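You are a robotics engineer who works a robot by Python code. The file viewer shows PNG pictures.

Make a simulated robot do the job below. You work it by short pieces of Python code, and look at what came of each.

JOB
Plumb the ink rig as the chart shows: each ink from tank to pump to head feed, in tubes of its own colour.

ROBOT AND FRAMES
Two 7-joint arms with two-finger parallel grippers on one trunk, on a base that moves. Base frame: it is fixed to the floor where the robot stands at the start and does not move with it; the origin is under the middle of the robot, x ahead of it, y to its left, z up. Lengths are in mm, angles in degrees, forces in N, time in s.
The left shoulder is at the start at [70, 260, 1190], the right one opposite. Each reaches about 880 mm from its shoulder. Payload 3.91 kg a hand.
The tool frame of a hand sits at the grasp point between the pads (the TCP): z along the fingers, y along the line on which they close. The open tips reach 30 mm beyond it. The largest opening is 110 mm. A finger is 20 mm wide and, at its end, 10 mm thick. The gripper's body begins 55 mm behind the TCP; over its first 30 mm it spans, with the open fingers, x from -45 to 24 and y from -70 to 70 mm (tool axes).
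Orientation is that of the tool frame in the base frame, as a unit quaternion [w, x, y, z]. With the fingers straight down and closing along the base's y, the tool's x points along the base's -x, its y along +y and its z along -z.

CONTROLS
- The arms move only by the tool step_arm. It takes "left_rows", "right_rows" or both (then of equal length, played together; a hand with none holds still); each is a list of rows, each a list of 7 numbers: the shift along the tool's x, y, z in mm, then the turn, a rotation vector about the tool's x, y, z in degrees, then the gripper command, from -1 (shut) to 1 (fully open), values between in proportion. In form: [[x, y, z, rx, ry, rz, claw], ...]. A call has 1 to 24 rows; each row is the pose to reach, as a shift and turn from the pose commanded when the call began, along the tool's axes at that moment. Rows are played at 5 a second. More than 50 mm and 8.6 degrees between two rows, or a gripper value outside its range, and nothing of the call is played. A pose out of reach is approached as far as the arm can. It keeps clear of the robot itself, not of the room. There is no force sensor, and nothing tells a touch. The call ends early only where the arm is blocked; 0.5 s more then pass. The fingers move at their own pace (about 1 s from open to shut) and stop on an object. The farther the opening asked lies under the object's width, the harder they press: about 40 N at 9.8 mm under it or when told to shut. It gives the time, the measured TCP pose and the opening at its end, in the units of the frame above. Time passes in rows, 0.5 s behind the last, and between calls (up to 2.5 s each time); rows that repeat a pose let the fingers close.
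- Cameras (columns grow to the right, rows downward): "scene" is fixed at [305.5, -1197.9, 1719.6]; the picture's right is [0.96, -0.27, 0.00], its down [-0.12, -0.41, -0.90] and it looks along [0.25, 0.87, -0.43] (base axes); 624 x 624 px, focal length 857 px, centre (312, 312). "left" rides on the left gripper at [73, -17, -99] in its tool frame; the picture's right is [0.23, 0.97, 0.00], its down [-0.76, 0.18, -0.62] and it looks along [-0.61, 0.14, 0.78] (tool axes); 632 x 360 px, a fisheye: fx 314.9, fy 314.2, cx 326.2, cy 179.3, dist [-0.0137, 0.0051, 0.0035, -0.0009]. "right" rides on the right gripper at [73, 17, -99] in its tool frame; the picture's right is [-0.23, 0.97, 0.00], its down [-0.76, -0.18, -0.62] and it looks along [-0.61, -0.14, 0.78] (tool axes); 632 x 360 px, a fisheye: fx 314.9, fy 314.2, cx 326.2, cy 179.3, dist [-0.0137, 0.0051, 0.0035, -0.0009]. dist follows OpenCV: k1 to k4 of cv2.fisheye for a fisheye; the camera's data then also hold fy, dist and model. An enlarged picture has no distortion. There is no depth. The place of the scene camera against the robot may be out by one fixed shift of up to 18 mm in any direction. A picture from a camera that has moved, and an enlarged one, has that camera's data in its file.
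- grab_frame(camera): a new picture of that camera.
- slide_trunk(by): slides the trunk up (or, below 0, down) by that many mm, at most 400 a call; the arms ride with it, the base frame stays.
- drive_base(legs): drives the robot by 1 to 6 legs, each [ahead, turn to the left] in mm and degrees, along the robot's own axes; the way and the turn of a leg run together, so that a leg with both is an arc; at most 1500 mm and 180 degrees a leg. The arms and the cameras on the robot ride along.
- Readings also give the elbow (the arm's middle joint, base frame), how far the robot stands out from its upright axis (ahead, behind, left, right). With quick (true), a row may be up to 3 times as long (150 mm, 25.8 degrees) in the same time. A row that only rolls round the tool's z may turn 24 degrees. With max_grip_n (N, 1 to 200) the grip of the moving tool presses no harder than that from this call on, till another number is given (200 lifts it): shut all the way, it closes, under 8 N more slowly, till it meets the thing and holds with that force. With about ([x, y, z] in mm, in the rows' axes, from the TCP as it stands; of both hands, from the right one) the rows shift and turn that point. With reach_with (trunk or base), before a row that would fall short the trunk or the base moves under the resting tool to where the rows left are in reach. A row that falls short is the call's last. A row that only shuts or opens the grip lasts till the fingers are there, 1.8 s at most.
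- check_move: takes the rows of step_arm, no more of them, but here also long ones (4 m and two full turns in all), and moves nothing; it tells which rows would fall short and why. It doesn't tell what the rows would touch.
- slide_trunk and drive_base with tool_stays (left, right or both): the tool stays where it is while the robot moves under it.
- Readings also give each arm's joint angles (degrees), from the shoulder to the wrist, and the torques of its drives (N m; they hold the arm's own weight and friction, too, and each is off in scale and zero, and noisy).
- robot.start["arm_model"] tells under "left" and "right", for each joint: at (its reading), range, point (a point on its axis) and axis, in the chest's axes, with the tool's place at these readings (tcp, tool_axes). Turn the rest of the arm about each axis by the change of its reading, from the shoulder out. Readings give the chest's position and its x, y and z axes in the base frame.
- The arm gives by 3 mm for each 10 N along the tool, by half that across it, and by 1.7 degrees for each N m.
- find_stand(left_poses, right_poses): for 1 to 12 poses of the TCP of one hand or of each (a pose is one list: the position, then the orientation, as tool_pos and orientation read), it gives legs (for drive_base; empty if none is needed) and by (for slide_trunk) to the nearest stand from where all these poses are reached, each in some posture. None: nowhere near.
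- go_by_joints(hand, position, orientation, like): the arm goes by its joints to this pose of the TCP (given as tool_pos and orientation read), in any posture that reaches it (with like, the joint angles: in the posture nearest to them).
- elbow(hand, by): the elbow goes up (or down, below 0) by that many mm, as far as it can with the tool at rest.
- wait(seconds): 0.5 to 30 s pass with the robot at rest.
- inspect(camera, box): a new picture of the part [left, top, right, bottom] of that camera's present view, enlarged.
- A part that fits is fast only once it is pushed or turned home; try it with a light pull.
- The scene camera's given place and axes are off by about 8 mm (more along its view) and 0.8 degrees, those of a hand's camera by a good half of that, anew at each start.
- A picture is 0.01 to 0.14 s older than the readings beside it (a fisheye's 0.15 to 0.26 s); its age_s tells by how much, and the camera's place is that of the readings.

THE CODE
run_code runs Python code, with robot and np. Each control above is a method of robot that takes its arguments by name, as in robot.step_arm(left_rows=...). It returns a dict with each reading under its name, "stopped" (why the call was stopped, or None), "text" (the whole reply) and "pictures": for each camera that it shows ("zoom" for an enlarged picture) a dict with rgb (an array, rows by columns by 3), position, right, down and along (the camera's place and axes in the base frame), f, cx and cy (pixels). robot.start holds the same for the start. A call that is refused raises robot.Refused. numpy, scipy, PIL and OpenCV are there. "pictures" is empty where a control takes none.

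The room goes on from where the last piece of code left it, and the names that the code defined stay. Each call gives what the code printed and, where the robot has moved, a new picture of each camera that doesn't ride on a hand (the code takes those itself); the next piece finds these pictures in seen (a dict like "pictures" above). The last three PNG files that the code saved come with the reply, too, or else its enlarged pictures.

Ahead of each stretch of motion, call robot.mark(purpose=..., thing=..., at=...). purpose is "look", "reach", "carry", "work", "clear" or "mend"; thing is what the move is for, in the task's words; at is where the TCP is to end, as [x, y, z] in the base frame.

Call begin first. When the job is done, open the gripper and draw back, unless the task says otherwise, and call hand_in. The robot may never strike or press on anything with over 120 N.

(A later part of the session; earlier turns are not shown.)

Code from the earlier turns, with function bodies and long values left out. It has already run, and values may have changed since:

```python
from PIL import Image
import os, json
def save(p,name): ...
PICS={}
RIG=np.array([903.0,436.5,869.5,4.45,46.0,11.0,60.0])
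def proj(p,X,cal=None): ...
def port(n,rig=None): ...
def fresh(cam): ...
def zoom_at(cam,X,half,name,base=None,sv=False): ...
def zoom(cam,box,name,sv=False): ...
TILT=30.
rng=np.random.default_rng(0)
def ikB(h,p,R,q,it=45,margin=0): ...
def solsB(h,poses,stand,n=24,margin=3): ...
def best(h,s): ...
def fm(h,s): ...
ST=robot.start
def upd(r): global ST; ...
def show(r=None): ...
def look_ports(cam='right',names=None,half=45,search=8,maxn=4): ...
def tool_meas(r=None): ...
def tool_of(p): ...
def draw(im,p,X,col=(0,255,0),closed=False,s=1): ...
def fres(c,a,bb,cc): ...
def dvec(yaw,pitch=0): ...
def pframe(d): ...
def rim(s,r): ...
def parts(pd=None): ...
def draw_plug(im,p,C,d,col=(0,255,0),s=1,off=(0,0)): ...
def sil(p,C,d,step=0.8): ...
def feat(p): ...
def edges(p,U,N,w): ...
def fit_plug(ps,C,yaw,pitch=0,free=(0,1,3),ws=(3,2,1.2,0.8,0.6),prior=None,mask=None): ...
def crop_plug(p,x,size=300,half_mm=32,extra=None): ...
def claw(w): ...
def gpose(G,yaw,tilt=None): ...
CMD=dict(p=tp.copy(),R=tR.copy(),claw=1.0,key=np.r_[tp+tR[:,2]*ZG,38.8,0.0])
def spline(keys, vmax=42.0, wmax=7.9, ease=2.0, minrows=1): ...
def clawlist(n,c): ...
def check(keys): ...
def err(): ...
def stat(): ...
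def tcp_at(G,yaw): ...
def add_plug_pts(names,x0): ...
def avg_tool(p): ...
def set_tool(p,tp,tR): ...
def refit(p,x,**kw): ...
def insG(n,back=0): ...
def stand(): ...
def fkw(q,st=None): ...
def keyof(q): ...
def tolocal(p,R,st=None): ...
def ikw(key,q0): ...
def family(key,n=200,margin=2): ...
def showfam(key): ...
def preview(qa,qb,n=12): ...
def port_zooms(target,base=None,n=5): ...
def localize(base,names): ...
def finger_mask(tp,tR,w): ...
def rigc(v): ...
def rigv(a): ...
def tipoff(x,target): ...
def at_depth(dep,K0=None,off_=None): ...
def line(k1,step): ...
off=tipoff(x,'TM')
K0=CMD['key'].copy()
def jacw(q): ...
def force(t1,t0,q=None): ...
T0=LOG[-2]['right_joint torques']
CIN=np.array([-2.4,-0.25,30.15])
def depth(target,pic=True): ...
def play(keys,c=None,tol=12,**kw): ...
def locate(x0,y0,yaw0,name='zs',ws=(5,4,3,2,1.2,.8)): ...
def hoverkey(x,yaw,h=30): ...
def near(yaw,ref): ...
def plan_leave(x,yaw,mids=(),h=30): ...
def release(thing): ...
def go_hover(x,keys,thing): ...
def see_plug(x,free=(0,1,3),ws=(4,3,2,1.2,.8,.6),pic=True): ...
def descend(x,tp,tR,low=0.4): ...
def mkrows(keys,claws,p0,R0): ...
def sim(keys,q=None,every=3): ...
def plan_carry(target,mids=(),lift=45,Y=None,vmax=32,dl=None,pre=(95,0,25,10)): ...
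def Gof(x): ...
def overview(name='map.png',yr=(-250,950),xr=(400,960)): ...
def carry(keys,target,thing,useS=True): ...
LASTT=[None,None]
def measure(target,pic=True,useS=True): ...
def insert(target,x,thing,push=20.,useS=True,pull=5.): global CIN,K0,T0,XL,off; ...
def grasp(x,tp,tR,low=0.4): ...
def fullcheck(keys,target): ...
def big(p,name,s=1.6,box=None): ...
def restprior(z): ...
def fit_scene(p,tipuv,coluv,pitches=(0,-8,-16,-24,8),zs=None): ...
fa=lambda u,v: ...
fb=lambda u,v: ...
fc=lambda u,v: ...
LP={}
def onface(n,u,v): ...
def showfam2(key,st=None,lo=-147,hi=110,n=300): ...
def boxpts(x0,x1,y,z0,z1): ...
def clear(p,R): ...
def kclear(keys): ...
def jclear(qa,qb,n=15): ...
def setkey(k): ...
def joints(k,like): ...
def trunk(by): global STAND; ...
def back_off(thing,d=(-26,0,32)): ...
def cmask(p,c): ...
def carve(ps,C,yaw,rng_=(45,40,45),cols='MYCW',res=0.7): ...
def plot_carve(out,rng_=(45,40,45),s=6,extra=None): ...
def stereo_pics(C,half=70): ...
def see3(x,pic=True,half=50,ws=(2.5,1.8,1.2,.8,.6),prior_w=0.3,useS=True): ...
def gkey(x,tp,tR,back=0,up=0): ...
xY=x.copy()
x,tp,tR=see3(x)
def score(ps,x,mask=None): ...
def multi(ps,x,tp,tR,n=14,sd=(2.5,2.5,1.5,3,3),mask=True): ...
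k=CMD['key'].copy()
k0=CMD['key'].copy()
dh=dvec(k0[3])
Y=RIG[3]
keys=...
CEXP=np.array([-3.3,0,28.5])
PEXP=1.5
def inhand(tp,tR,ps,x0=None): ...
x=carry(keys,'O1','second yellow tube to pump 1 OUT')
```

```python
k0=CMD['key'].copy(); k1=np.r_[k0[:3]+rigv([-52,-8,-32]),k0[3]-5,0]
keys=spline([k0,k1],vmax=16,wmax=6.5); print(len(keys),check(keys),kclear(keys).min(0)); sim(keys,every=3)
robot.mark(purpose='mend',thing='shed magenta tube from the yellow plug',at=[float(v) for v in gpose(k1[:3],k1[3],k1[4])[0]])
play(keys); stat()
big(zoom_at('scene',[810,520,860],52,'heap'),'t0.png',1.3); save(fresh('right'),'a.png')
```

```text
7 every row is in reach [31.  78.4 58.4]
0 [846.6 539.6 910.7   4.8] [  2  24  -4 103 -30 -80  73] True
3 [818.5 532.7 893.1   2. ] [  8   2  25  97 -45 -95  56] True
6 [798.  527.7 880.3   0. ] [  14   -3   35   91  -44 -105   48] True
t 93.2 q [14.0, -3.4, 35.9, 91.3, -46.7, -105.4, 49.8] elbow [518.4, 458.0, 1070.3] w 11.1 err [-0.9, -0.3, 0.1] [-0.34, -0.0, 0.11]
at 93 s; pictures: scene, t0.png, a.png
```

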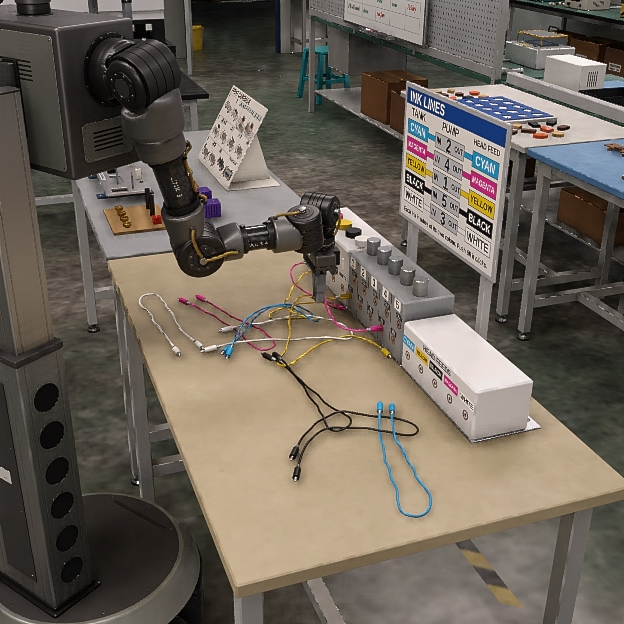

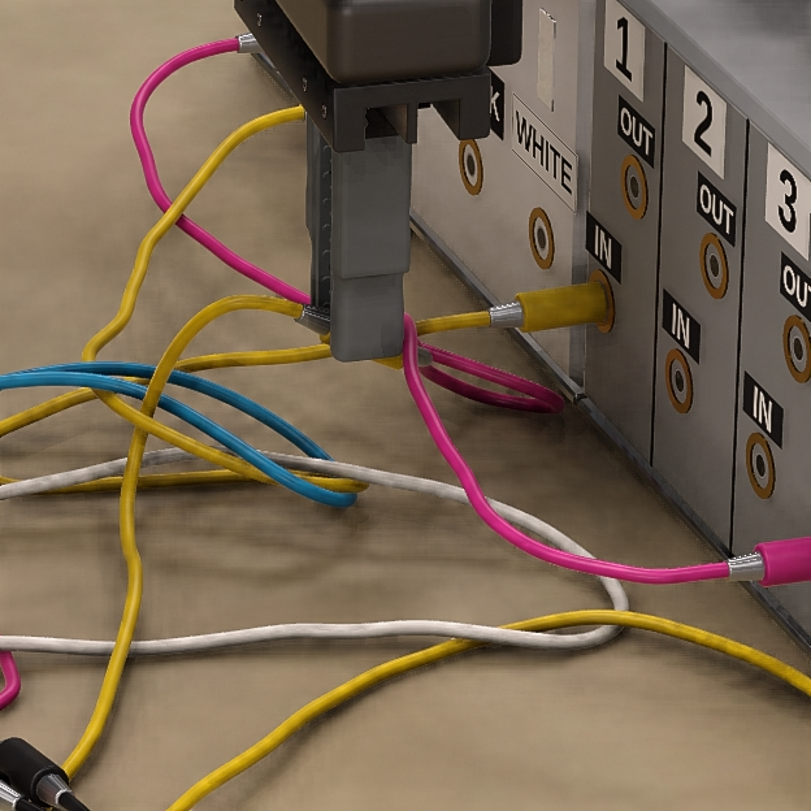

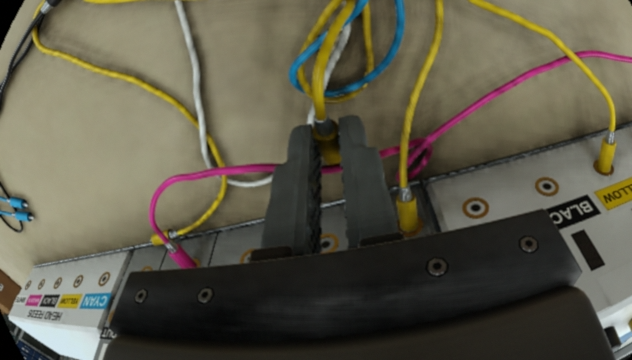

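```python
k0=CMD['key'].copy(); k1=np.r_[k0[:3]+rigv([-55,-5,0]),k0[3],0]
keys=spline([k0,k1],vmax=22,wmax=6.5); print(len(keys),check(keys),kclear(keys).min(0)); sim(keys,every=3)
robot.mark(purpose='mend',thing='shed magenta tube from the yellow plug',at=[float(v) for v in gpose(k1[:3],k1[3],k1[4])[0]])
play(keys); stat()
big(zoom_at('scene',[790,520,860],52,'heap'),'t0.png',1.3); save(fresh('right'),'a.png')
```

```text
5 every row is in reach [43.7 78.4 58.4]
0 [793.5 526.9 880.3   0. ] [  14   -4   37   92  -47 -105   49] True
3 [748.2 518.7 880.3   0. ] [   9   -9   39  101  -48 -107   47] True
4 [743.7 517.9 880.3   0. ] [   8  -10   39  102  -48 -107   47] True
t 94.6 q [7.9, -9.4, 38.0, 101.5, -47.1, -107.2, 47.2] elbow [465.9, 459.6, 1060.2] w 11.1 err [1.1, 0.3, -0.7] [-0.34, -0.11, 0.11]
at 95 s; pictures: scene, t0.png, a.png
```

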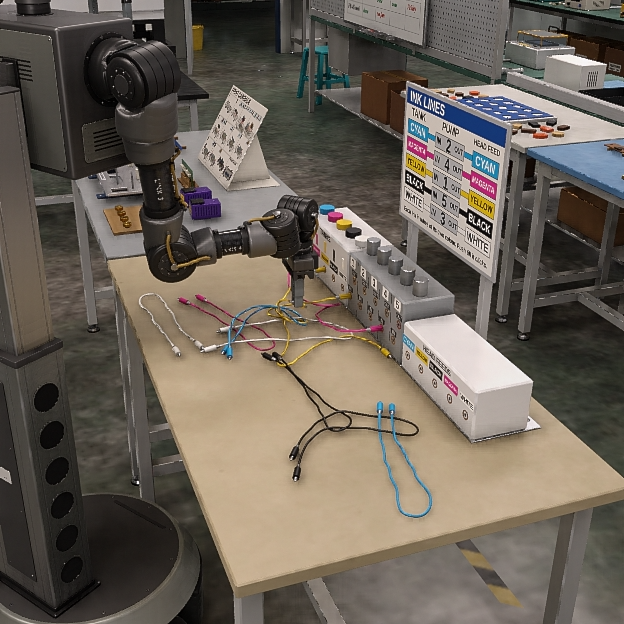

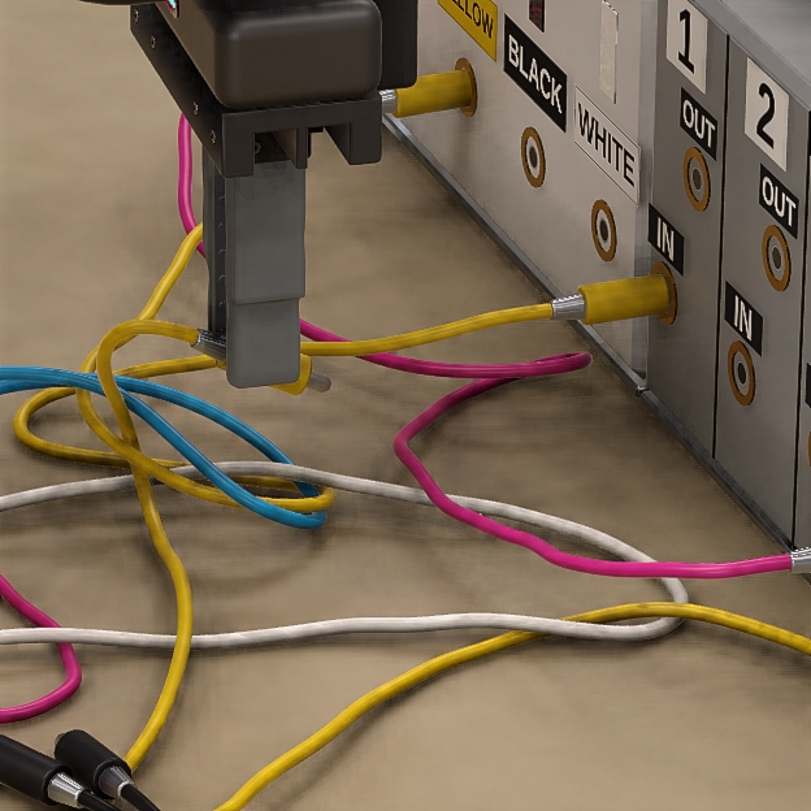

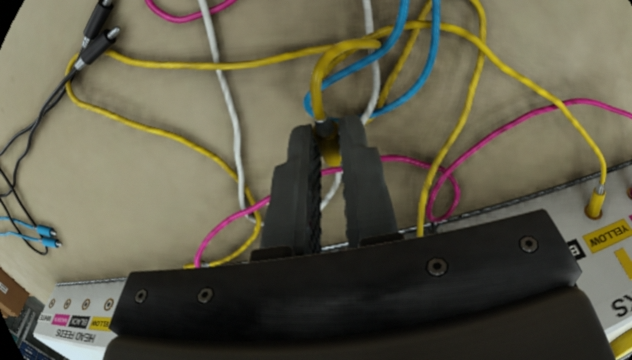

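```python
k0=CMD['key'].copy(); Y=RIG[3]; tl=26.2; dl=np.array([0,1.2,0.8])
keys=spline([k0,[*(k0[:3]+[14,4,22]),Y-3,10],[*(insG('O1',60)-dl),Y,tl],[*(insG('O1',24)-dl),Y,tl]],vmax=24,wmax=6.5); print(len(keys),check(keys),kclear(keys).min(0))
PEXP=3.5
x=carry(keys,'O1','second yellow tube to pump 1 OUT')
```

```text
8 every row is in reach [28.5 82.5 62.6]
t 96.7 q [4.6, 19.7, 3.8, 101.0, -45.9, -81.9, 78.9] elbow [557.4, 318.1, 1074.9] w 11.1 err [0.3, -0.0, 1.0] [0.05, 0.05, -0.17]
ports ['I2', 'I3', 'O2', 'O3', 'TW'] max 0.6 corr [-2.45  1.08  0.61 -0.02  0.05  0.07] tool-cmd [-1.89  1.35  1.19]
hand C in tool [-2.98 -0.24 28.61] yaw 0.0 pitch -0.53 tip-port [-14.72   0.1    1.35] 0.03 21
both C in tool [-2.83 -0.23 28.38] yaw -0.0 pitch -0.77 tip-port [-14.96   0.12   1.39] 0.03 36
at 97 s; pictures: scene, t.png
```

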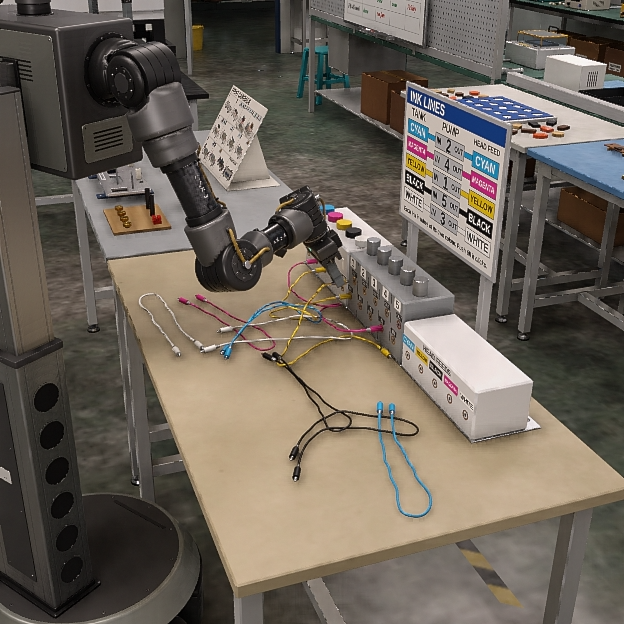

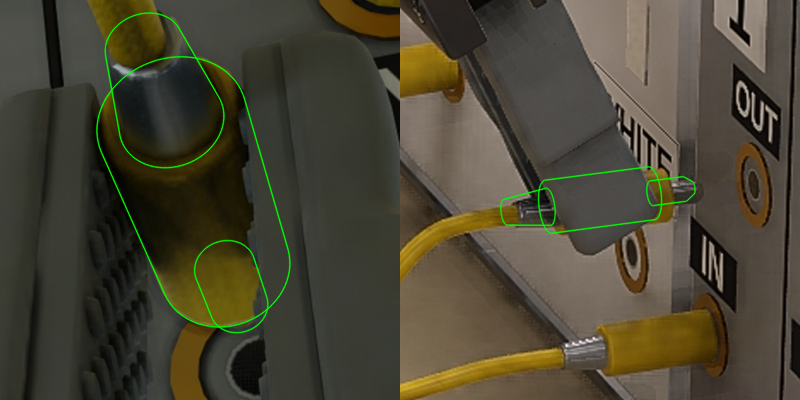

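```python
x=measure('O1')[0]
```

```text
ports ['I2', 'I3', 'O2', 'O3', 'TW'] max 0.6 corr [-2.45  1.08  0.61 -0.02  0.05  0.07] tool-cmd [-1.89  1.35  1.19]
hand C in tool [-2.98 -0.24 28.6 ] yaw 0.0 pitch -0.54 tip-port [-14.73   0.1    1.35] 0.02 21
both C in tool [-2.82 -0.24 28.38] yaw -0.04 pitch -0.85 tip-port [-14.98   0.08   1.36] 0.05 36
at 97 s; pictures: t.png
```

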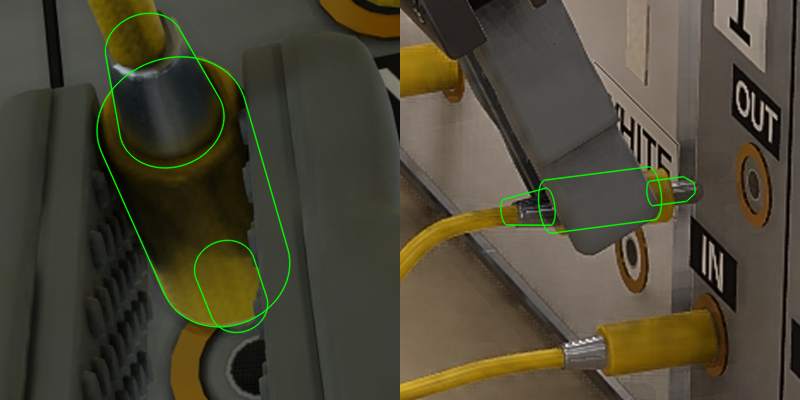

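```python
upd(robot.wait(seconds=0.5)); stat(); x=measure('O1')[0]
```

```text
t 97.2 q [4.6, 19.7, 3.8, 101.1, -45.9, -81.9, 78.9] elbow [557.4, 318.1, 1074.9] w 11.1 err [-0.1, 0.8, 2.3] [0.02, 0.05, -0.06]
ports ['I2', 'I3', 'O2', 'O3', 'TW'] max 0.2 corr [-0.76  1.25 -0.43  0.04  0.06  0.05] tool-cmd [-0.84  1.85  1.79]
hand C in tool [-2.98 -0.25 28.59] yaw -0.01 pitch -0.45 tip-port [-13.64   0.51   2.01] 0.03 20
both C in tool [-3.74 -0.42 29.89] yaw -0.09 pitch 0.16 tip-port [-12.38   0.3    1.41] 0.05 45
at 97 s; pictures: scene, t.png
```

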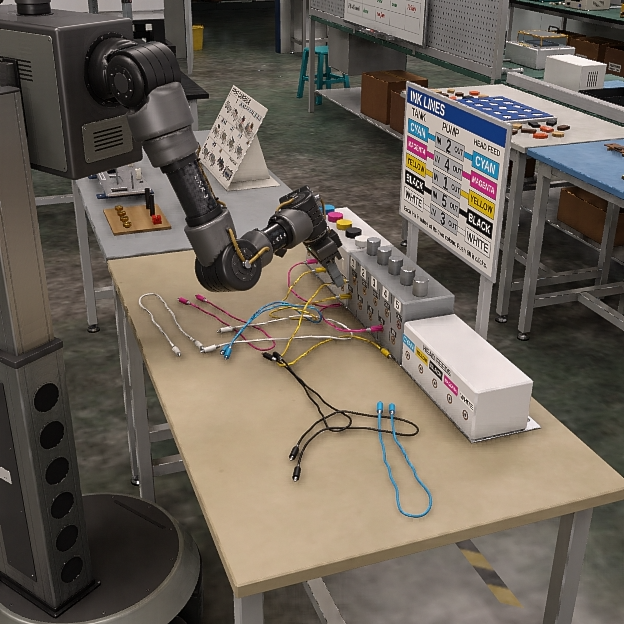

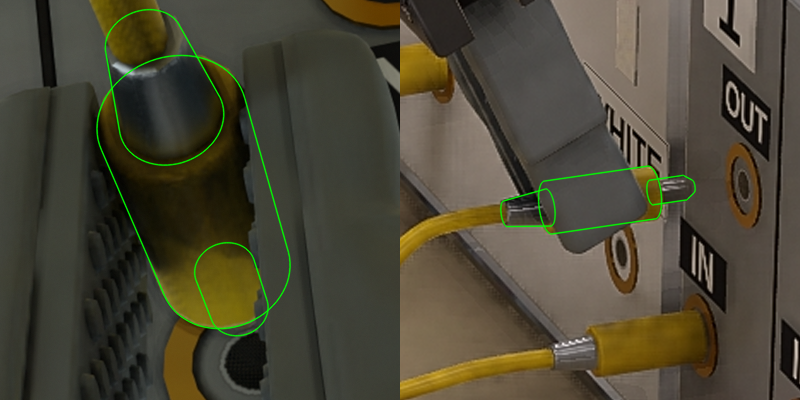

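```python
def soft(keys,k0=None):
    keys=[np.array(k,float) for k in keys]; prev=keys[-2] if len(keys)>1 else CMD['key']
    return keys[:-1]+[keys[-1]+(prev-keys[-1])*0.04,keys[-1]]
DIN=None
def depth(target,pic=True):
    base,names=port_zooms(target,n=3); tp,tR,dx,ks,mx=localize(base,names)
    p=zoom_at('right',tp+tR@[-1,0,29],42,'hand',base); set_tool(p,tp,tR); zs=zoom_at('scene',tp+tR@[-1,0,29],52,'side')
    d0=tR@DIN; x=np.r_[tp+tR@CIN,np.degrees(np.arctan2(d0[1],d0[0])),np.degrees(np.arcsin(d0[2]))]
    with np.printoptions(precision=2): print('tip-port',tipoff(x,target),'pitch %.2f'%x[4],'| F',force(ST['right_joint torques'],T0)[0],'ports',len(ks),round(mx,1))
    if pic:
        uv=proj(zs,port(target)).astype(int); uv=np.clip(uv,[100,60],[580,560])
        Image.fromarray(np.hstack([crop_plug(p,x,400,17),np.array(Image.fromarray(np.asarray(zs['rgb'])[uv[1]-50:uv[1]+50,uv[0]-100:uv[0]+35].astype(np.uint8)).resize((540,400),Image.BICUBIC))])).save('t.png')
    return tipoff(x,target)
def insert(target,x,thing,push=20.,useS=True,pull=5.5):
    global off,K0,CIN,T0,XL,DIN
    off=tipoff(x,target); K0=CMD['key'].copy(); CIN=(x[:3]-LASTT[0])@LASTT[1]; DIN=dvec(x[3],x[4])@LASTT[1]
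    for it in range(4):
        if off[0]<-5:
            off[1:]*=0.85; n=max(2,int(np.ceil((-3-off[0])/6))); play(soft([at_depth(d) for d in np.linspace(off[0],-3,n+1)[1:]]))
        elif np.hypot(*off[1:])>1.3:
            off[1:]*=0.75; play(soft([at_depth(min(off[0]+0.8,-1.5))]))
        else: break
        base,names=port_zooms(target); tp,tR,dx,ks,mx=localize(base,names); d=tR@DIN
        x=np.r_[tp+tR@CIN,np.degrees(np.arctan2(d[1],d[0])),np.degrees(np.arcsin(d[2]))]; XL=x; LASTT[:]=[tp,tR]
        off=tipoff(x,target); K0=CMD['key'].copy(); print('at mouth',np.round(off,2).tolist(),'pitch %.1f'%x[4],ks,round(mx,1))
        if len(ks)<2: print('too few ports seen'); return False
    T0=ST['right_joint torques']
    if np.hypot(*off[1:])>1.5 or abs(x[4])>4: print('not aligned, stopped'); measure(target,useS=useS); return False
    robot.mark(purpose='work',thing=thing,at=tcp_at(insG(target),RIG[3])); off[1:]*=0.7
    play([at_depth(d) for d in [0,3,7,11,15,push-1.5,push]],tol=18); stat(); d=depth(target)
    if d[0]<9.0: print('NOT home'); return False
    play([at_depth(d) for d in [14,8.5,pull]],tol=18); d2=depth(target)
    return d2[0]>max(9.0,d[0]-0.6)
print(insert('O1',x,'second yellow tube into pump 1 OUT')); overview()
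```

```text
at mouth [-2.84, -0.75, -0.62] pitch 0.2 ['I2', 'I3', 'O2', 'O3', 'TW'] 0.5
t 99.9 q [8.4, 21.6, 2.8, 95.3, -47.8, -79.3, 80.3] elbow [580.0, 322.6, 1083.4] w 11.1 err [-8.6, -1.4, 1.1] [-0.05, 0.52, 0.16]
tip-port [10.45 -0.16 -0.22] pitch -0.26 | F [15.03 -2.45 -0.01] ports 3 0.4
tip-port [ 9.76 -0.12 -0.06] pitch 0.58 | F [-9.91 -1.39  1.51] ports 3 0.4
False
at 101 s; pictures: scene, t.png, map.png
```

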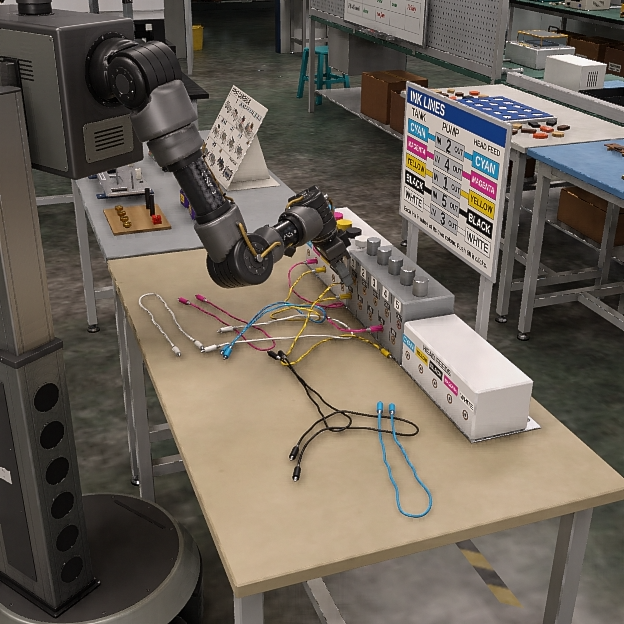

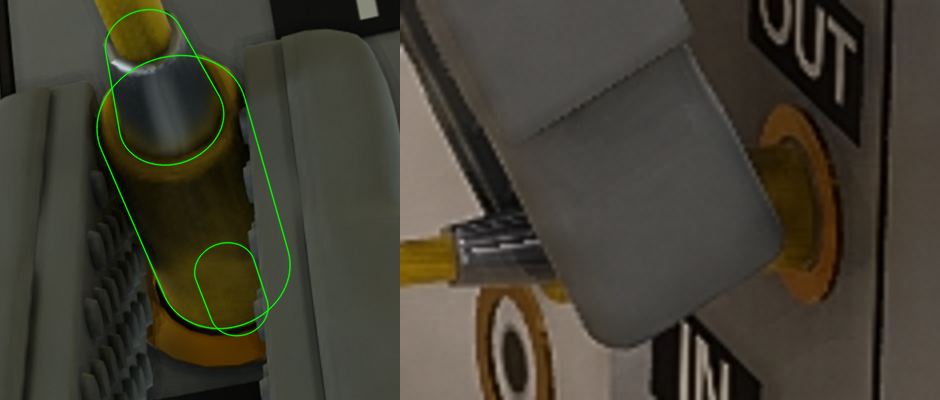

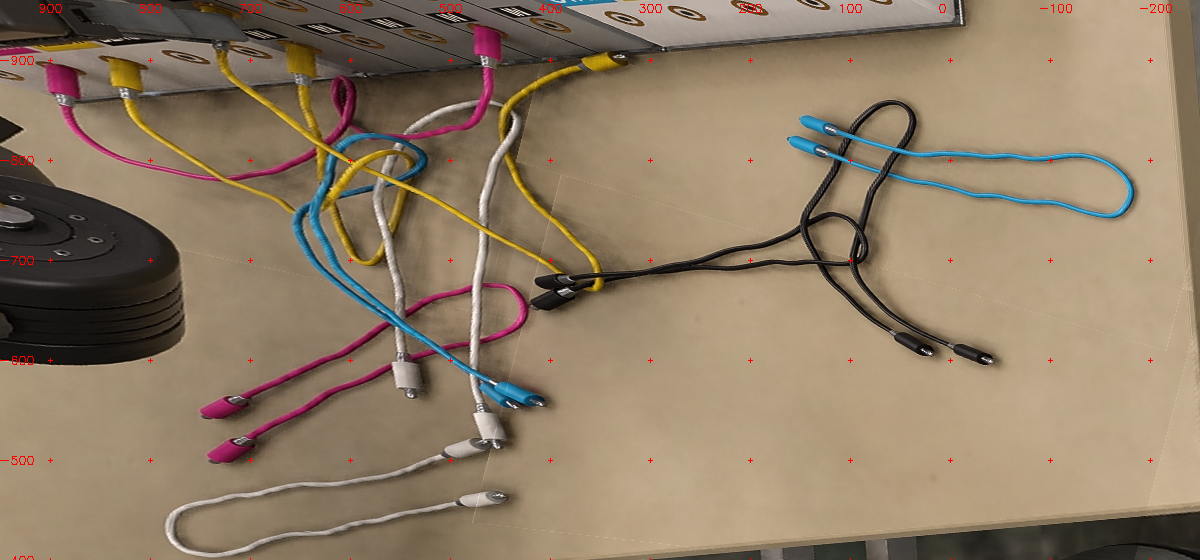

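```python
robot.mark(purpose='work',thing='second yellow tube into pump 1 OUT',at=tcp_at(insG('O1'),RIG[3]))
play([at_depth(d) for d in [11,16,20,22.5,23]],tol=18); stat(); d=depth('O1'); os.replace('t.png','t0.png')
play([at_depth(d) for d in [16,10.5,7.8,7.5]],tol=18); d2=depth('O1')
```

```text
t 101.9 q [8.8, 21.2, 3.1, 94.8, -47.8, -79.7, 79.8] elbow [581.6, 324.8, 1086.2] w 11.1 err [-12.9, -1.0, 0.3] [-0.4, 0.86, 0.09]
tip-port [10.54 -0.18 -0.34] pitch -0.54 | F [22.68  0.4  -4.14] ports 3 0.5
tip-port [10.23 -0.17 -0.27] pitch 0.41 | F [-7.53  0.33  0.56] ports 3 0.6
at 103 s; pictures: scene, t0.png, t.png
```

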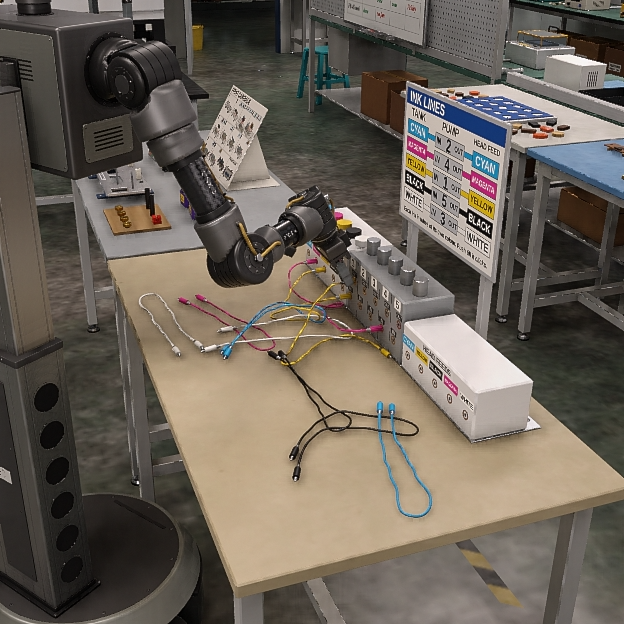

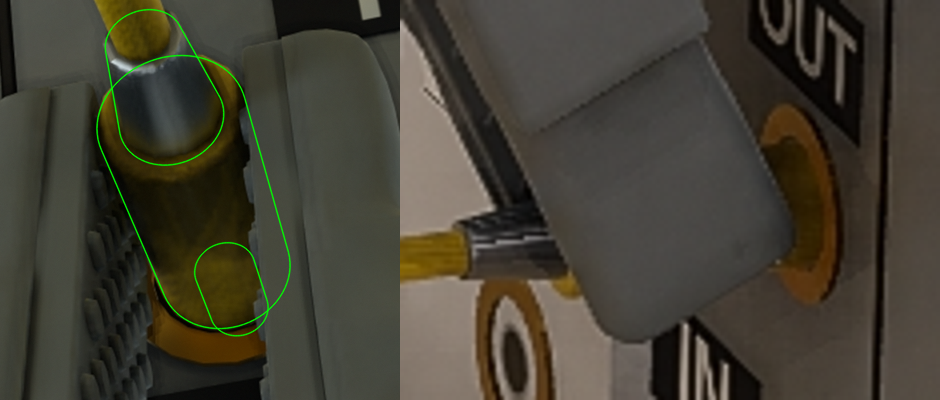

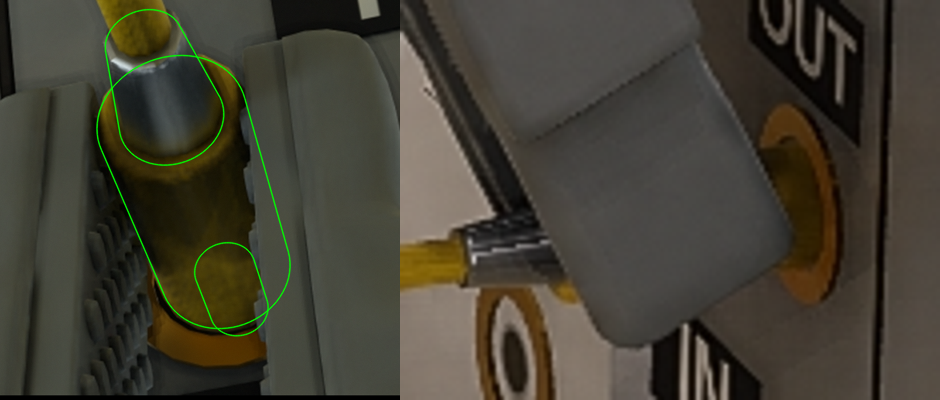

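```python
robot.mark(purpose='mend',thing='reseat yellow plug in pump 1 OUT',at=tcp_at(insG('O1',13),RIG[3]))
play(soft([at_depth(5),at_depth(3)]),tol=18); d=depth('O1',False)
play(soft([at_depth(0.5),at_depth(-2)]),tol=18); d=depth('O1')
```

```text
tip-port [ 5.1  -0.1  -0.31] pitch 0.36 | F [-3.71 -0.25 -0.37] ports 3 0.3
tip-port [-1.51  0.68 -0.72] pitch 0.15 | F [-2.16 -0.68  1.53] ports 3 0.3
at 105 s; pictures: scene, t.png
```

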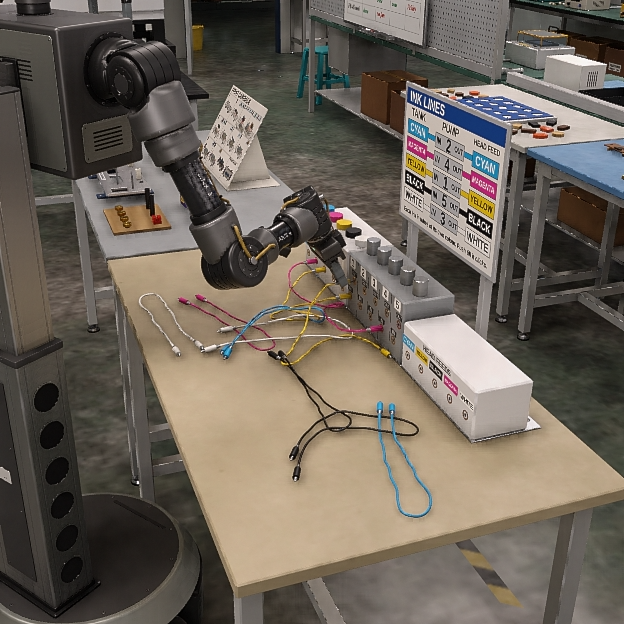

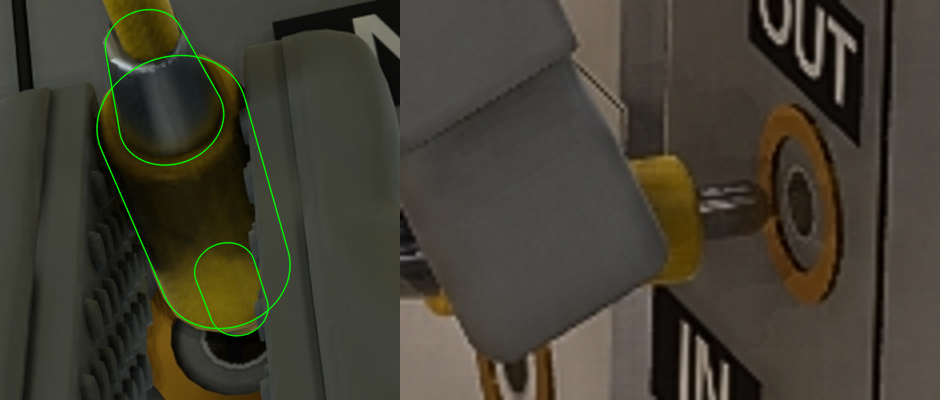

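```python
base,names=port_zooms('O1'); tp,tR,dx,ks,mx=localize(base,names); d=tR@DIN; LASTT[:]=[tp,tR]
x=np.r_[tp+tR@CIN,np.degrees(np.arctan2(d[1],d[0])),np.degrees(np.arcsin(d[2]))]; print(tipoff(x,'O1'))
def insert(target,x,thing,push=21.,useS=True,pullN=4.5):
    global off,K0,CIN,T0,XL,DIN
    off=tipoff(x,target); K0=CMD['key'].copy(); CIN=(x[:3]-LASTT[0])@LASTT[1]; DIN=dvec(x[3],x[4])@LASTT[1]
    for it in range(4):
        if off[0]<-5:
            off[1:]*=0.85; n=max(2,int(np.ceil((-3-off[0])/6))); play(soft([at_depth(d) for d in np.linspace(off[0],-3,n+1)[1:]]))
        elif np.hypot(*off[1:])>1.3:
            off[1:]*=0.75; play(soft([at_depth(min(off[0]+0.8,-1.5))]))
        else: break
        base,names=port_zooms(target); tp,tR,dx,ks,mx=localize(base,names); d=tR@DIN
        x=np.r_[tp+tR@CIN,np.degrees(np.arctan2(d[1],d[0])),np.degrees(np.arcsin(d[2]))]; XL=x; LASTT[:]=[tp,tR]
        off=tipoff(x,target); K0=CMD['key'].copy(); print('at mouth',np.round(off,2).tolist(),'pitch %.1f'%x[4],ks,round(mx,1))
        if len(ks)<2: print('too few ports seen'); return False
    T0=ST['right_joint torques']
    if np.hypot(*off[1:])>1.5 or abs(x[4])>4: print('not aligned, stopped'); measure(target,useS=useS); return False
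    robot.mark(purpose='work',thing=thing,at=tcp_at(insG(target),RIG[3])); off[1:]*=0.7
    play([at_depth(d) for d in [0,3,7,11,15,push-1.5,push]],tol=18); stat(); d=depth(target)
    if d[0]<9.0: print('NOT home'); return False
    F=force(ST['right_joint torques'],T0)[0][0]; zero=np.clip(push-F/1.75,8.5,11.5); pl=zero-pullN/1.75; print('pull to %.1f'%pl)
    play([at_depth(d) for d in [15,pl+2.5,pl]],tol=18); d2=depth(target)
    return d2[0]>max(9.0,d[0]-0.5)
print(insert('O1',x,'second yellow tube into pump 1 OUT'))
```

```text
[-1.5  0.7 -0.7]
t 106.3 q [8.5, 20.9, 3.7, 95.1, -47.5, -79.8, 79.1] elbow [582.4, 327.1, 1080.9] w 11.1 err [-8.8, -1.5, 0.7] [-0.18, 0.87, 0.14]
tip-port [10.62 -0.2  -0.53] pitch -0.63 | F [17.97 -0.12  0.68] ports 3 0.5
pull to 8.2
tip-port [10.36 -0.15 -0.41] pitch 0.24 | F [-4.22 -1.29  1.84] ports 3 0.5
True
at 107 s; pictures: scene, t.png
```

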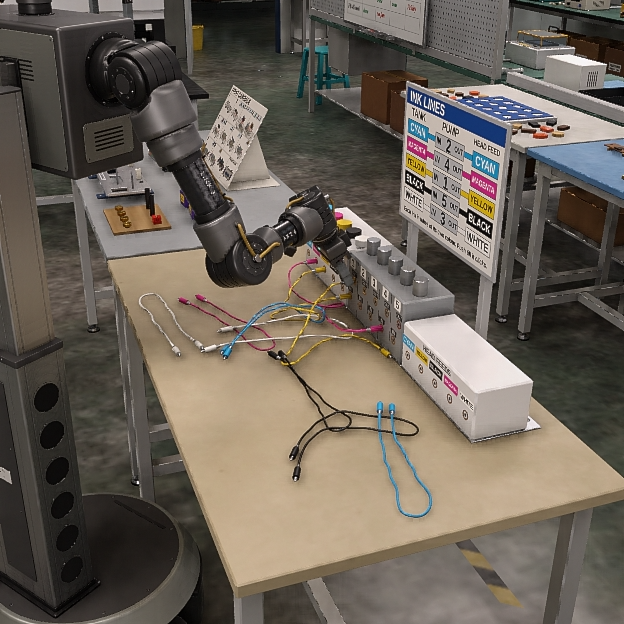

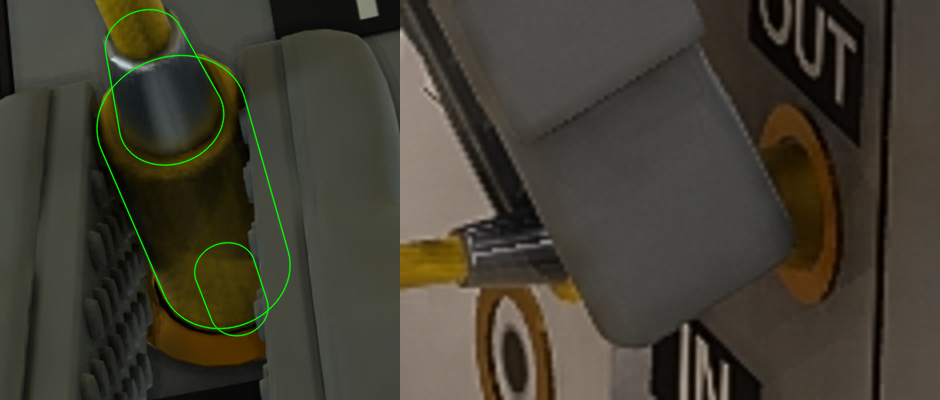

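```python
big(zoom('scene',[262,280,400,380],'ha'),'t0.png',2.0,(0,80,624,540))
big(zoom('scene',[185,300,299,404],'hb'),'t1.png',2.0,(0,100,624,450))
b=fresh('right'); big(b,'t2.png',1.8)
```

```text
at 107 s; pictures: t0.png, t1.png, t2.png
```

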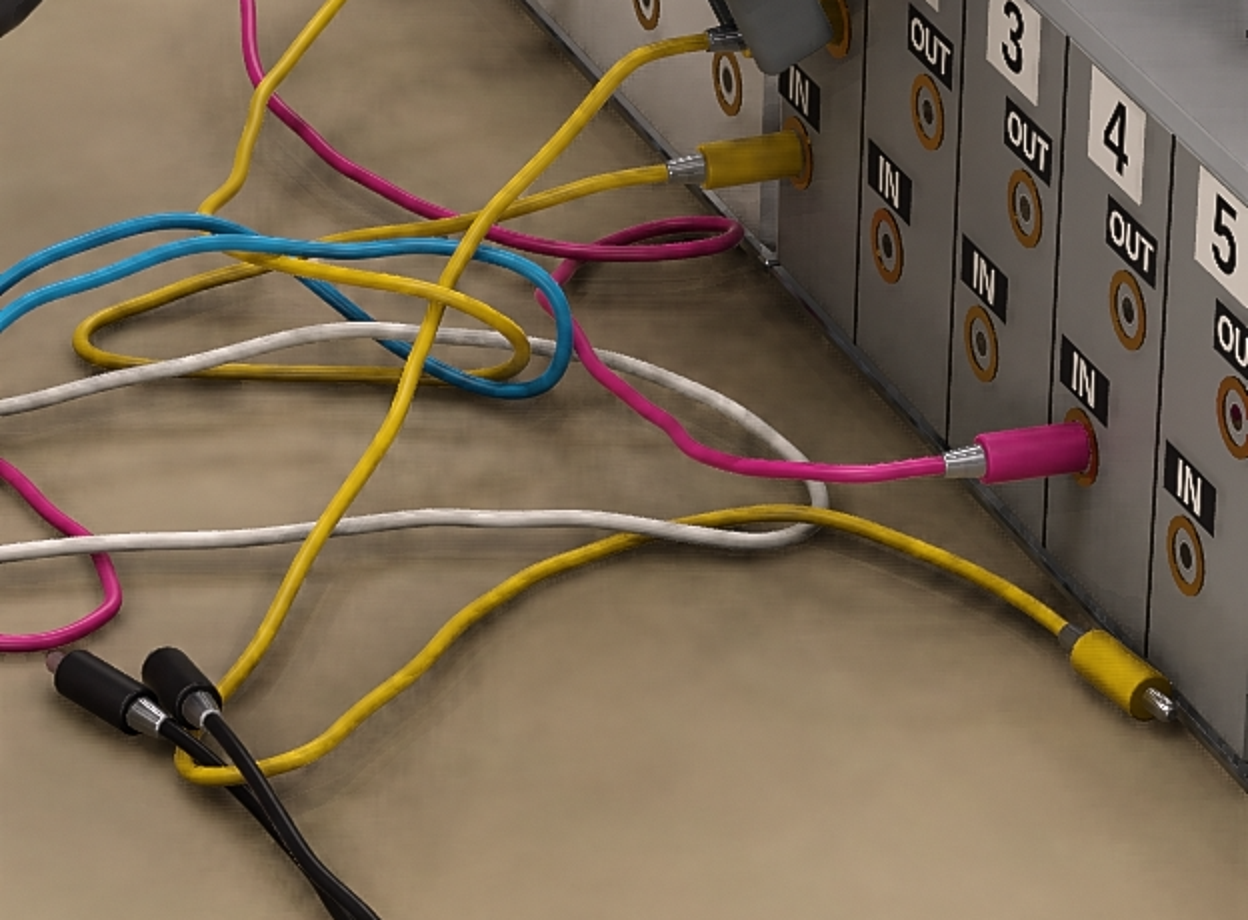

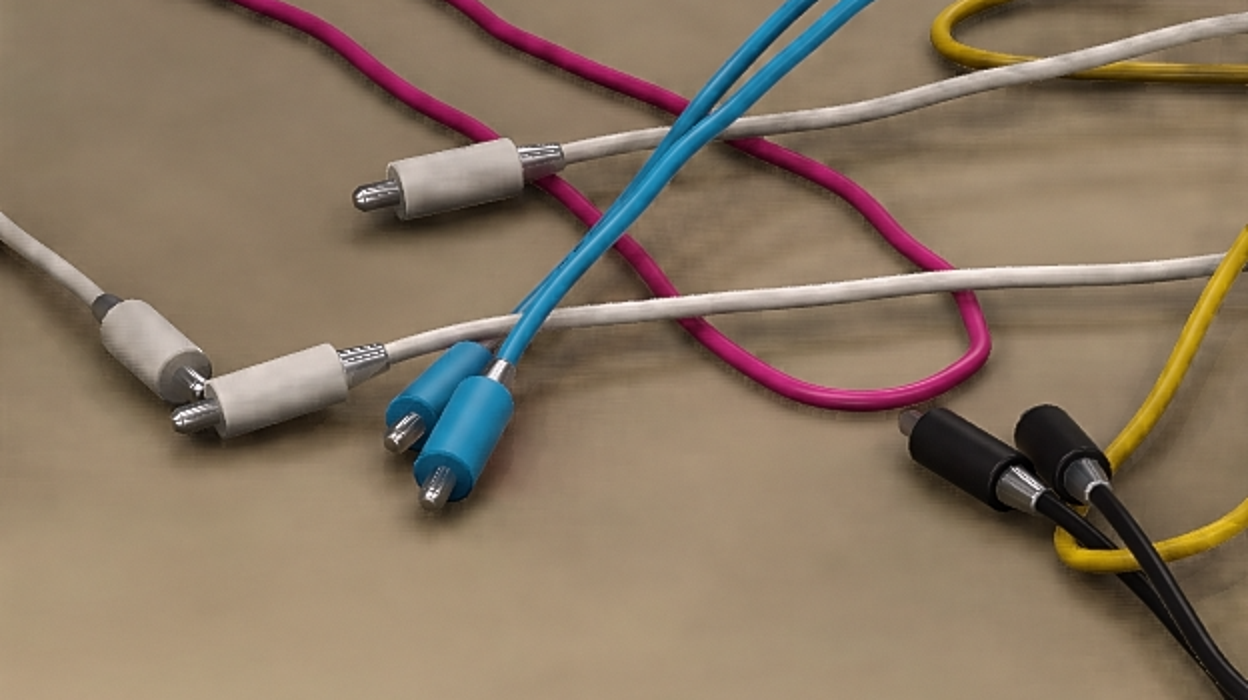

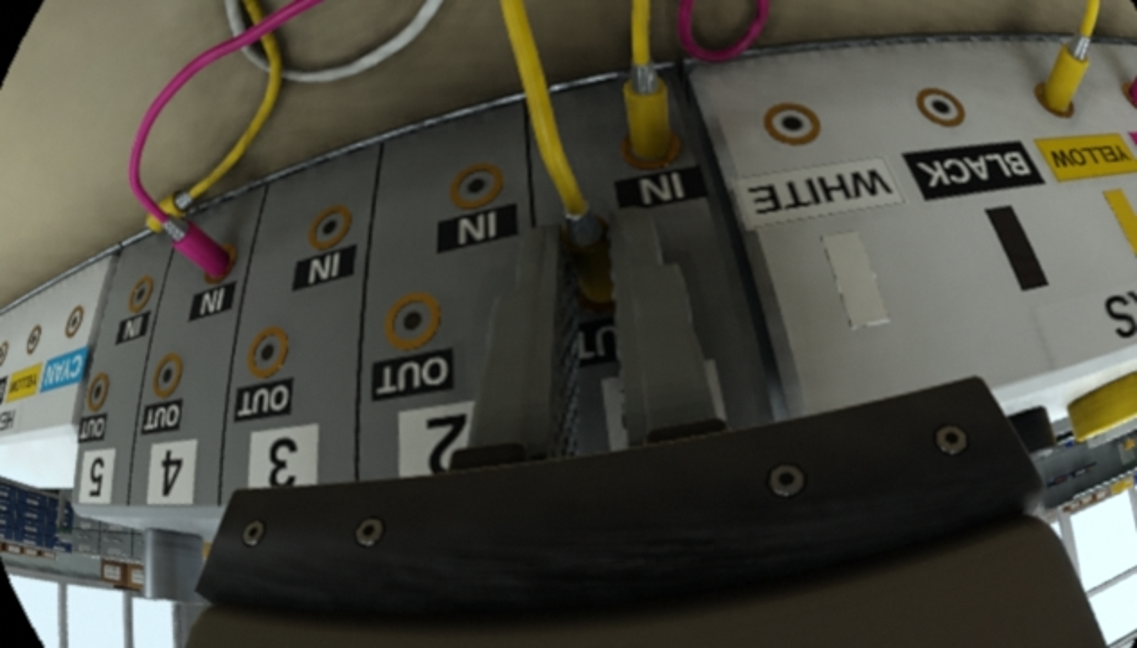

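```python
ims=[]
for n,p,a,b,pits in [('WB2','hb',fb(354,199),fb(564,154),(0,-8)),('WB1','hb',fb(172,421),fb(387,355),(0,-8)),('W1a','hb',fb(200,388),fb(100,300),(0,)),('CAlo','hb',fb(393,445),fb(505,340),(0,)),('CAhi','hb',fb(428,506),fb(507,362),(-8,-16)),('KAlo','hb',fb(902,418),fb(1042,500),(0,)),('KAhi','hb',fb(1020,412),fb(1096,492),(-8,0))]:
    x,e,k=fit_scene(p,a,b,pits); LP[n]=x; print(n,x,round(e,2),k); ims.append(crop_plug(PICS[p],x,170,32))
Image.fromarray(np.hstack(ims)).save('t.png')
x=LP['CAhi']; P_=x[:3]-dvec(x[3],x[4])*38; H=np.r_[P_-dvec(x[3])*8+[0,0,45],x[3],15]; print(H)
s=showfam2(H,lo=-147,hi=0)
print('lay'); s2=showfam2(np.r_[655,740,826,95,15],hi=0)
print('TC'); s3=showfam2(np.r_[insG('TC',-12),RIG[3],30],hi=10)
```

```text
WB2 [ 582.4  537.   827.3 -176.5   -4.3] 0.16 92
WB1 [ 532.   454.   827.4 -165.8   -4.6] 0.12 90
W1a [511.6 476.9 826.8 -70.9  -2. ] 0.12 97
CAlo [ 564.2  445.2  826.5 -127.9   -0.4] 0.1 88
CAhi [ 564.5  423.6  828.3 -119.3   -9.2] 0.07 94
KAlo [660.1 393.8 826.4 114.6  -0.2] 0.05 95
KAhi [677.2 388.5 828.   94.3  -7.7] 0.08 90
[ 586.8  463.3  879.4 -119.3   15. ]
   [  77   27 -146  118  -43  -23  -30] [ 784  465 1326]
   [  68   36 -128  117  -59  -25  -33] [ 781  406 1290]
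   [  55   41 -106  116  -75  -29  -36] [ 761  358 1248]
   [ 48  42 -95 116 -83 -31 -37] [ 746  339 1224]
lay
   [  76   10 -146   86  -17  -15  108] [ 738  567 1312]
   [  68   18 -127   85  -29  -19   96] [ 748  517 1275]
   [  59   23 -108   84  -40  -24   84] [ 741  476 1234]
   [ 48  25 -87  82 -49 -31  73] [ 719  445 1192]
   [ 37  24 -67  81 -57 -39  62] [ 685  425 1151]
   [ 27  19 -47  79 -63 -49  50] [ 639  418 1115]
   [ 18  11 -25  79 -66 -62  33] [ 579  425 1082]
   [ 12   2  -7  80 -60 -73  11] [ 516  444 1064]
TC
   [ 60 -10 -91   7 -39 -30 132] [ 612  657 1242]
   [ 59  -7 -87  14 -39 -35 131] [ 628  643 1239]
   [ 54  -1 -67  27 -29 -52 112] [ 647  605 1213]
   [ 45  -2 -47  35  -2 -61  76] [ 623  585 1174]
   [ 42 -11 -28  29  26 -53  39] [ 585  615 1174]
   [ 47 -17  -7  17  38 -39  19] [ 579  648 1204]
at 107 s; pictures: t.png
```

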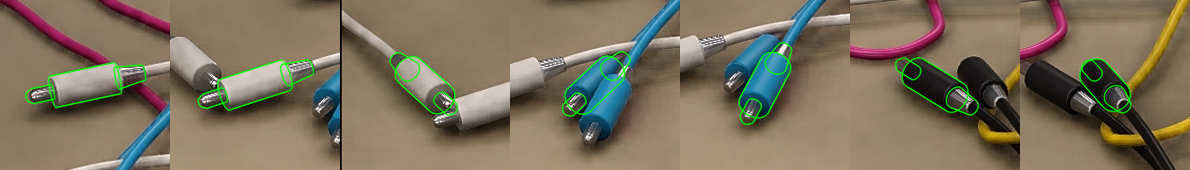

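```python
x=LP['CAhi'].copy(); H=np.r_[x[:3]+dvec(x[3])*8+[0,0,45],x[3],21]
qb,ok=ikw(H,[65,37,-122,116,-63,-26,-34]); kb=CMD['key'].copy(); kb[:3]+=rigv([-26,0,32]); qa,ok2=ikw(kb,ST['right_joint angles']); print(qa,qb,ok,ok2); preview(qa,qb,9); print(jclear(qa,qb).T)
keys=spline([kb,[760,520,950,-40,26],[640,470,935,-100,22],H],vmax=40); sim(keys,qa,every=2); print(check(np.vstack([kb,keys])))
```

```text
[  6.   10.6  16.5 105.9 -57.3 -89.4  75.3] [  62.1   38.5 -124.7  117.8  -64.3  -25.3  -33. ] True True
   [843.  538.3 943.3   5.   -3.8   0. ] cam [ 708.6  543.6 1030.9] wrist [ 746.9  529.8 1139.3]
   [829.4 666.1 991.6  38.2   4.7  -5.7] cam [ 700.4  596.2 1056.5] wrist [ 720.1  604.1 1170.3]
   [ 774.7  759.6 1020.7   71.4    7.1  -17.5] cam [ 690.   633.6 1072.8] wrist [ 678.7  654.1 1186.3]
   [ 699.5  807.9 1021.1  102.9    0.9  -29.2] cam [ 678.8  659.7 1079.2] wrist [ 634.4  678.3 1184.5]
   [625.9 806.8 993.3 131.8 -11.1 -33.9] cam [ 666.  674. 1074.] wrist [ 597.3  677.7 1167.2]
   [571.5 758.3 947.8 160.8 -23.  -28.2] cam [ 652.5  672.  1056.3] wrist [ 574.5  654.5 1140.1]
   [ 545.   669.4  901.5 -168.1  -28.2  -16.5] cam [ 641.4  647.4 1028. ] wrist [ 568.8  612.1 1111.1]
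   [ 544.7  551.   872.1 -139.6  -22.8   -5.5] cam [636.  595.8 996.4] wrist [ 578.6  554.2 1088. ]
   [ 560.5  416.7  873.3 -119.3   -9.     0. ] cam [636.5 517.2 972.7] wrist [ 598.9  485.  1077.3]
[[ 34.6  23.3  41.7  65.3 101.9 139.9 177.9 197.2 206.  214.3 215.8 218.3 220.7 221.6 224.2]
 [134.6 160.8 181.7 195.3 200.5 197.  185.8 168.3 146.5 123.1 100.4  81.3  68.   62.5  66.3]
 [117.1 144.5 166.9 181.9 188.2 185.4 174.2 155.9 133.  107.9  83.7  63.2  49.   43.4  47.9]]
0 [839.6 537.8 943.8   3.1] [  6  11  16 107 -56 -91  77] True
2 [815.8 533.8 947.2 -10.1] [  4  11  10 110 -50 -98  89] True
4 [787.9 527.5 949.3 -25.2] [   3   10    5  112  -46 -107  102] True
6 [759.3 519.8 950.  -40.4] [   3   12   -2  113  -34 -115  112] True
7 [745.4 515.7 949.8 -47.9] [   4   28  -26  115    7 -115  106] False
8 [732.2 511.3 949.1 -55.5] [   0   28  -24  116    7 -115  112] False
9 [719.2 506.4 948.  -63. ] [  -4   27  -21  117    7 -115  118] False
10 [705.8 501.  946.5 -70.5] [  -8   26  -18  118    7 -115  124] False
11 [691.6 494.8 944.4 -78.1] [ -12   24  -16  119    7 -115  130] False
12 [676.1 487.6 941.8 -85.6] [ -15   22  -13  121    7 -115  135] False
13 [658.5 479.1 938.6 -93.2] [ -18   20  -11  122    7 -115  141] False
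14 [ 637.9  468.9  934.5 -100.7] [ -21   18  -10  124    7 -115  147] False
15 [ 611.6  452.7  918.7 -108.1] [ -23   15   -8  124    7 -115  152] False
16 [ 585.8  434.7  896.2 -114. ] [ -24   13   -7  122    7 -115  156] False
17 [ 566.9  421.2  878.9 -118. ] [ -24   11   -6  121    7 -115  159] False
18 [ 560.5  416.7  873.3 -119.3] [ -24   13   -8  120   11 -115  159] False
right hand would fall short: row 9, 10, 11, 12, 13, 14, 15, 16, 17, 18, 19, 20 (row 9: joint 6 at its end (1 is at the shoulder); short by 10.0 mm and 6.0 degrees; another posture of the arm reaches the last pose; with reach_with the robot looks for a place from which the rows are in reach)
at 107 s; pictures: scene
```

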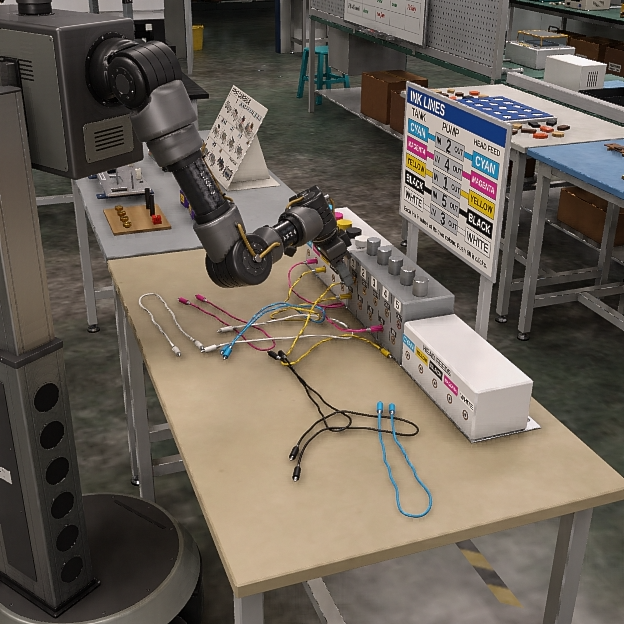

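```python
H[3]=x[3]+360
keys=spline([kb,[770,490,950,70,28],[650,440,945,170,24],[*(H[:3]+[8,0,30]),H[3]-18,21],H],vmax=40); print(len(keys)); sim(keys,qa,every=3); print(check(np.vstack([kb,keys])),kclear(keys).min(0))
```

```text
32
0 [840.8 536.6 943.6   7. ] [  6  10  18 107 -59 -89  73] True
3 [817.  519.1 946.8  28.6] [ 17 -14  62 111 -82 -90  29] True
6 [790.5 501.6 949.3  52.2] [  47  -21  112  114  -74 -104  -47] True
9 [763.4 486.6 950.   75.7] [  44  -20  105  115  -49 -115  -87] True
10 [754.4 482.1 949.9  83.6] [  21  -19   67  115    0 -115 -108] False
11 [745.4 477.7 949.8  91.5] [  13  -19   57  116   10 -115 -117] False
12 [736.5 473.6 949.6  99.3] [  10  -19   54  116   10 -115 -123] False
13 [727.5 469.6 949.3 107.2] [   6  -19   51  117   10 -115 -129] False
14 [718.4 465.7 949.  115. ] [   2  -18   47  117   10 -115 -135] False
15 [709.3 461.9 948.6 122.9] [  -2  -18   43  118   10 -115 -140] False
16 [700.  458.2 948.2 130.7] [  -6  -17   39  119   10 -115 -146] False
17 [690.5 454.5 947.7 138.6] [ -10  -17   35  120   10 -115 -151] False
18 [680.8 450.9 947.1 146.4] [ -14  -16   32  122   10 -115 -156] False
19 [670.8 447.3 946.5 154.3] [ -18  -15   28  123   10 -115 -161] False
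20 [660.6 443.6 945.8 162.1] [ -20  -14   25  124   10 -115 -165] False
21 [650. 440. 945. 170.] [ -23  -13   21  125   10 -115 -169] False
22 [638.  435.9 943.  177.8] [ -20  -11   22  124   10 -115 -172] False
23 [624.1 431.4 939.  185.7] [ -18   -7   20  124    4 -115 -172] False
24 [609.6 426.8 933.4 193.5] [ -20  -10   22  125   -7 -115 -172] False
25 [595.5 422.6 926.3 201.4] [ -21  -10   21  125  -14 -115 -172] False
26 [583.  419.2 918.3 209.2] [ -22  -12   23  125  -24 -115 -172] False
27 [573.2 417.1 909.7 217.1] [ -11  -23   45  124  -55 -115 -172] False
28 [567.1 416.7 900.5 224.9] [ -12  -23   45  123  -62 -115 -172] False
29 [563.  416.7 888.  232.8] [ -11  -23   45  121  -71 -115 -172] False
30 [560.9 416.7 877.  238.7] [ -11  -23   46  119  -77 -115 -172] False
31 [560.5 416.7 873.3 240.7] [ -10  -23   47  118  -80 -115 -172] False
every row is in reach [36.1 66.3 47.9]
at 107 s; pictures: scene
```

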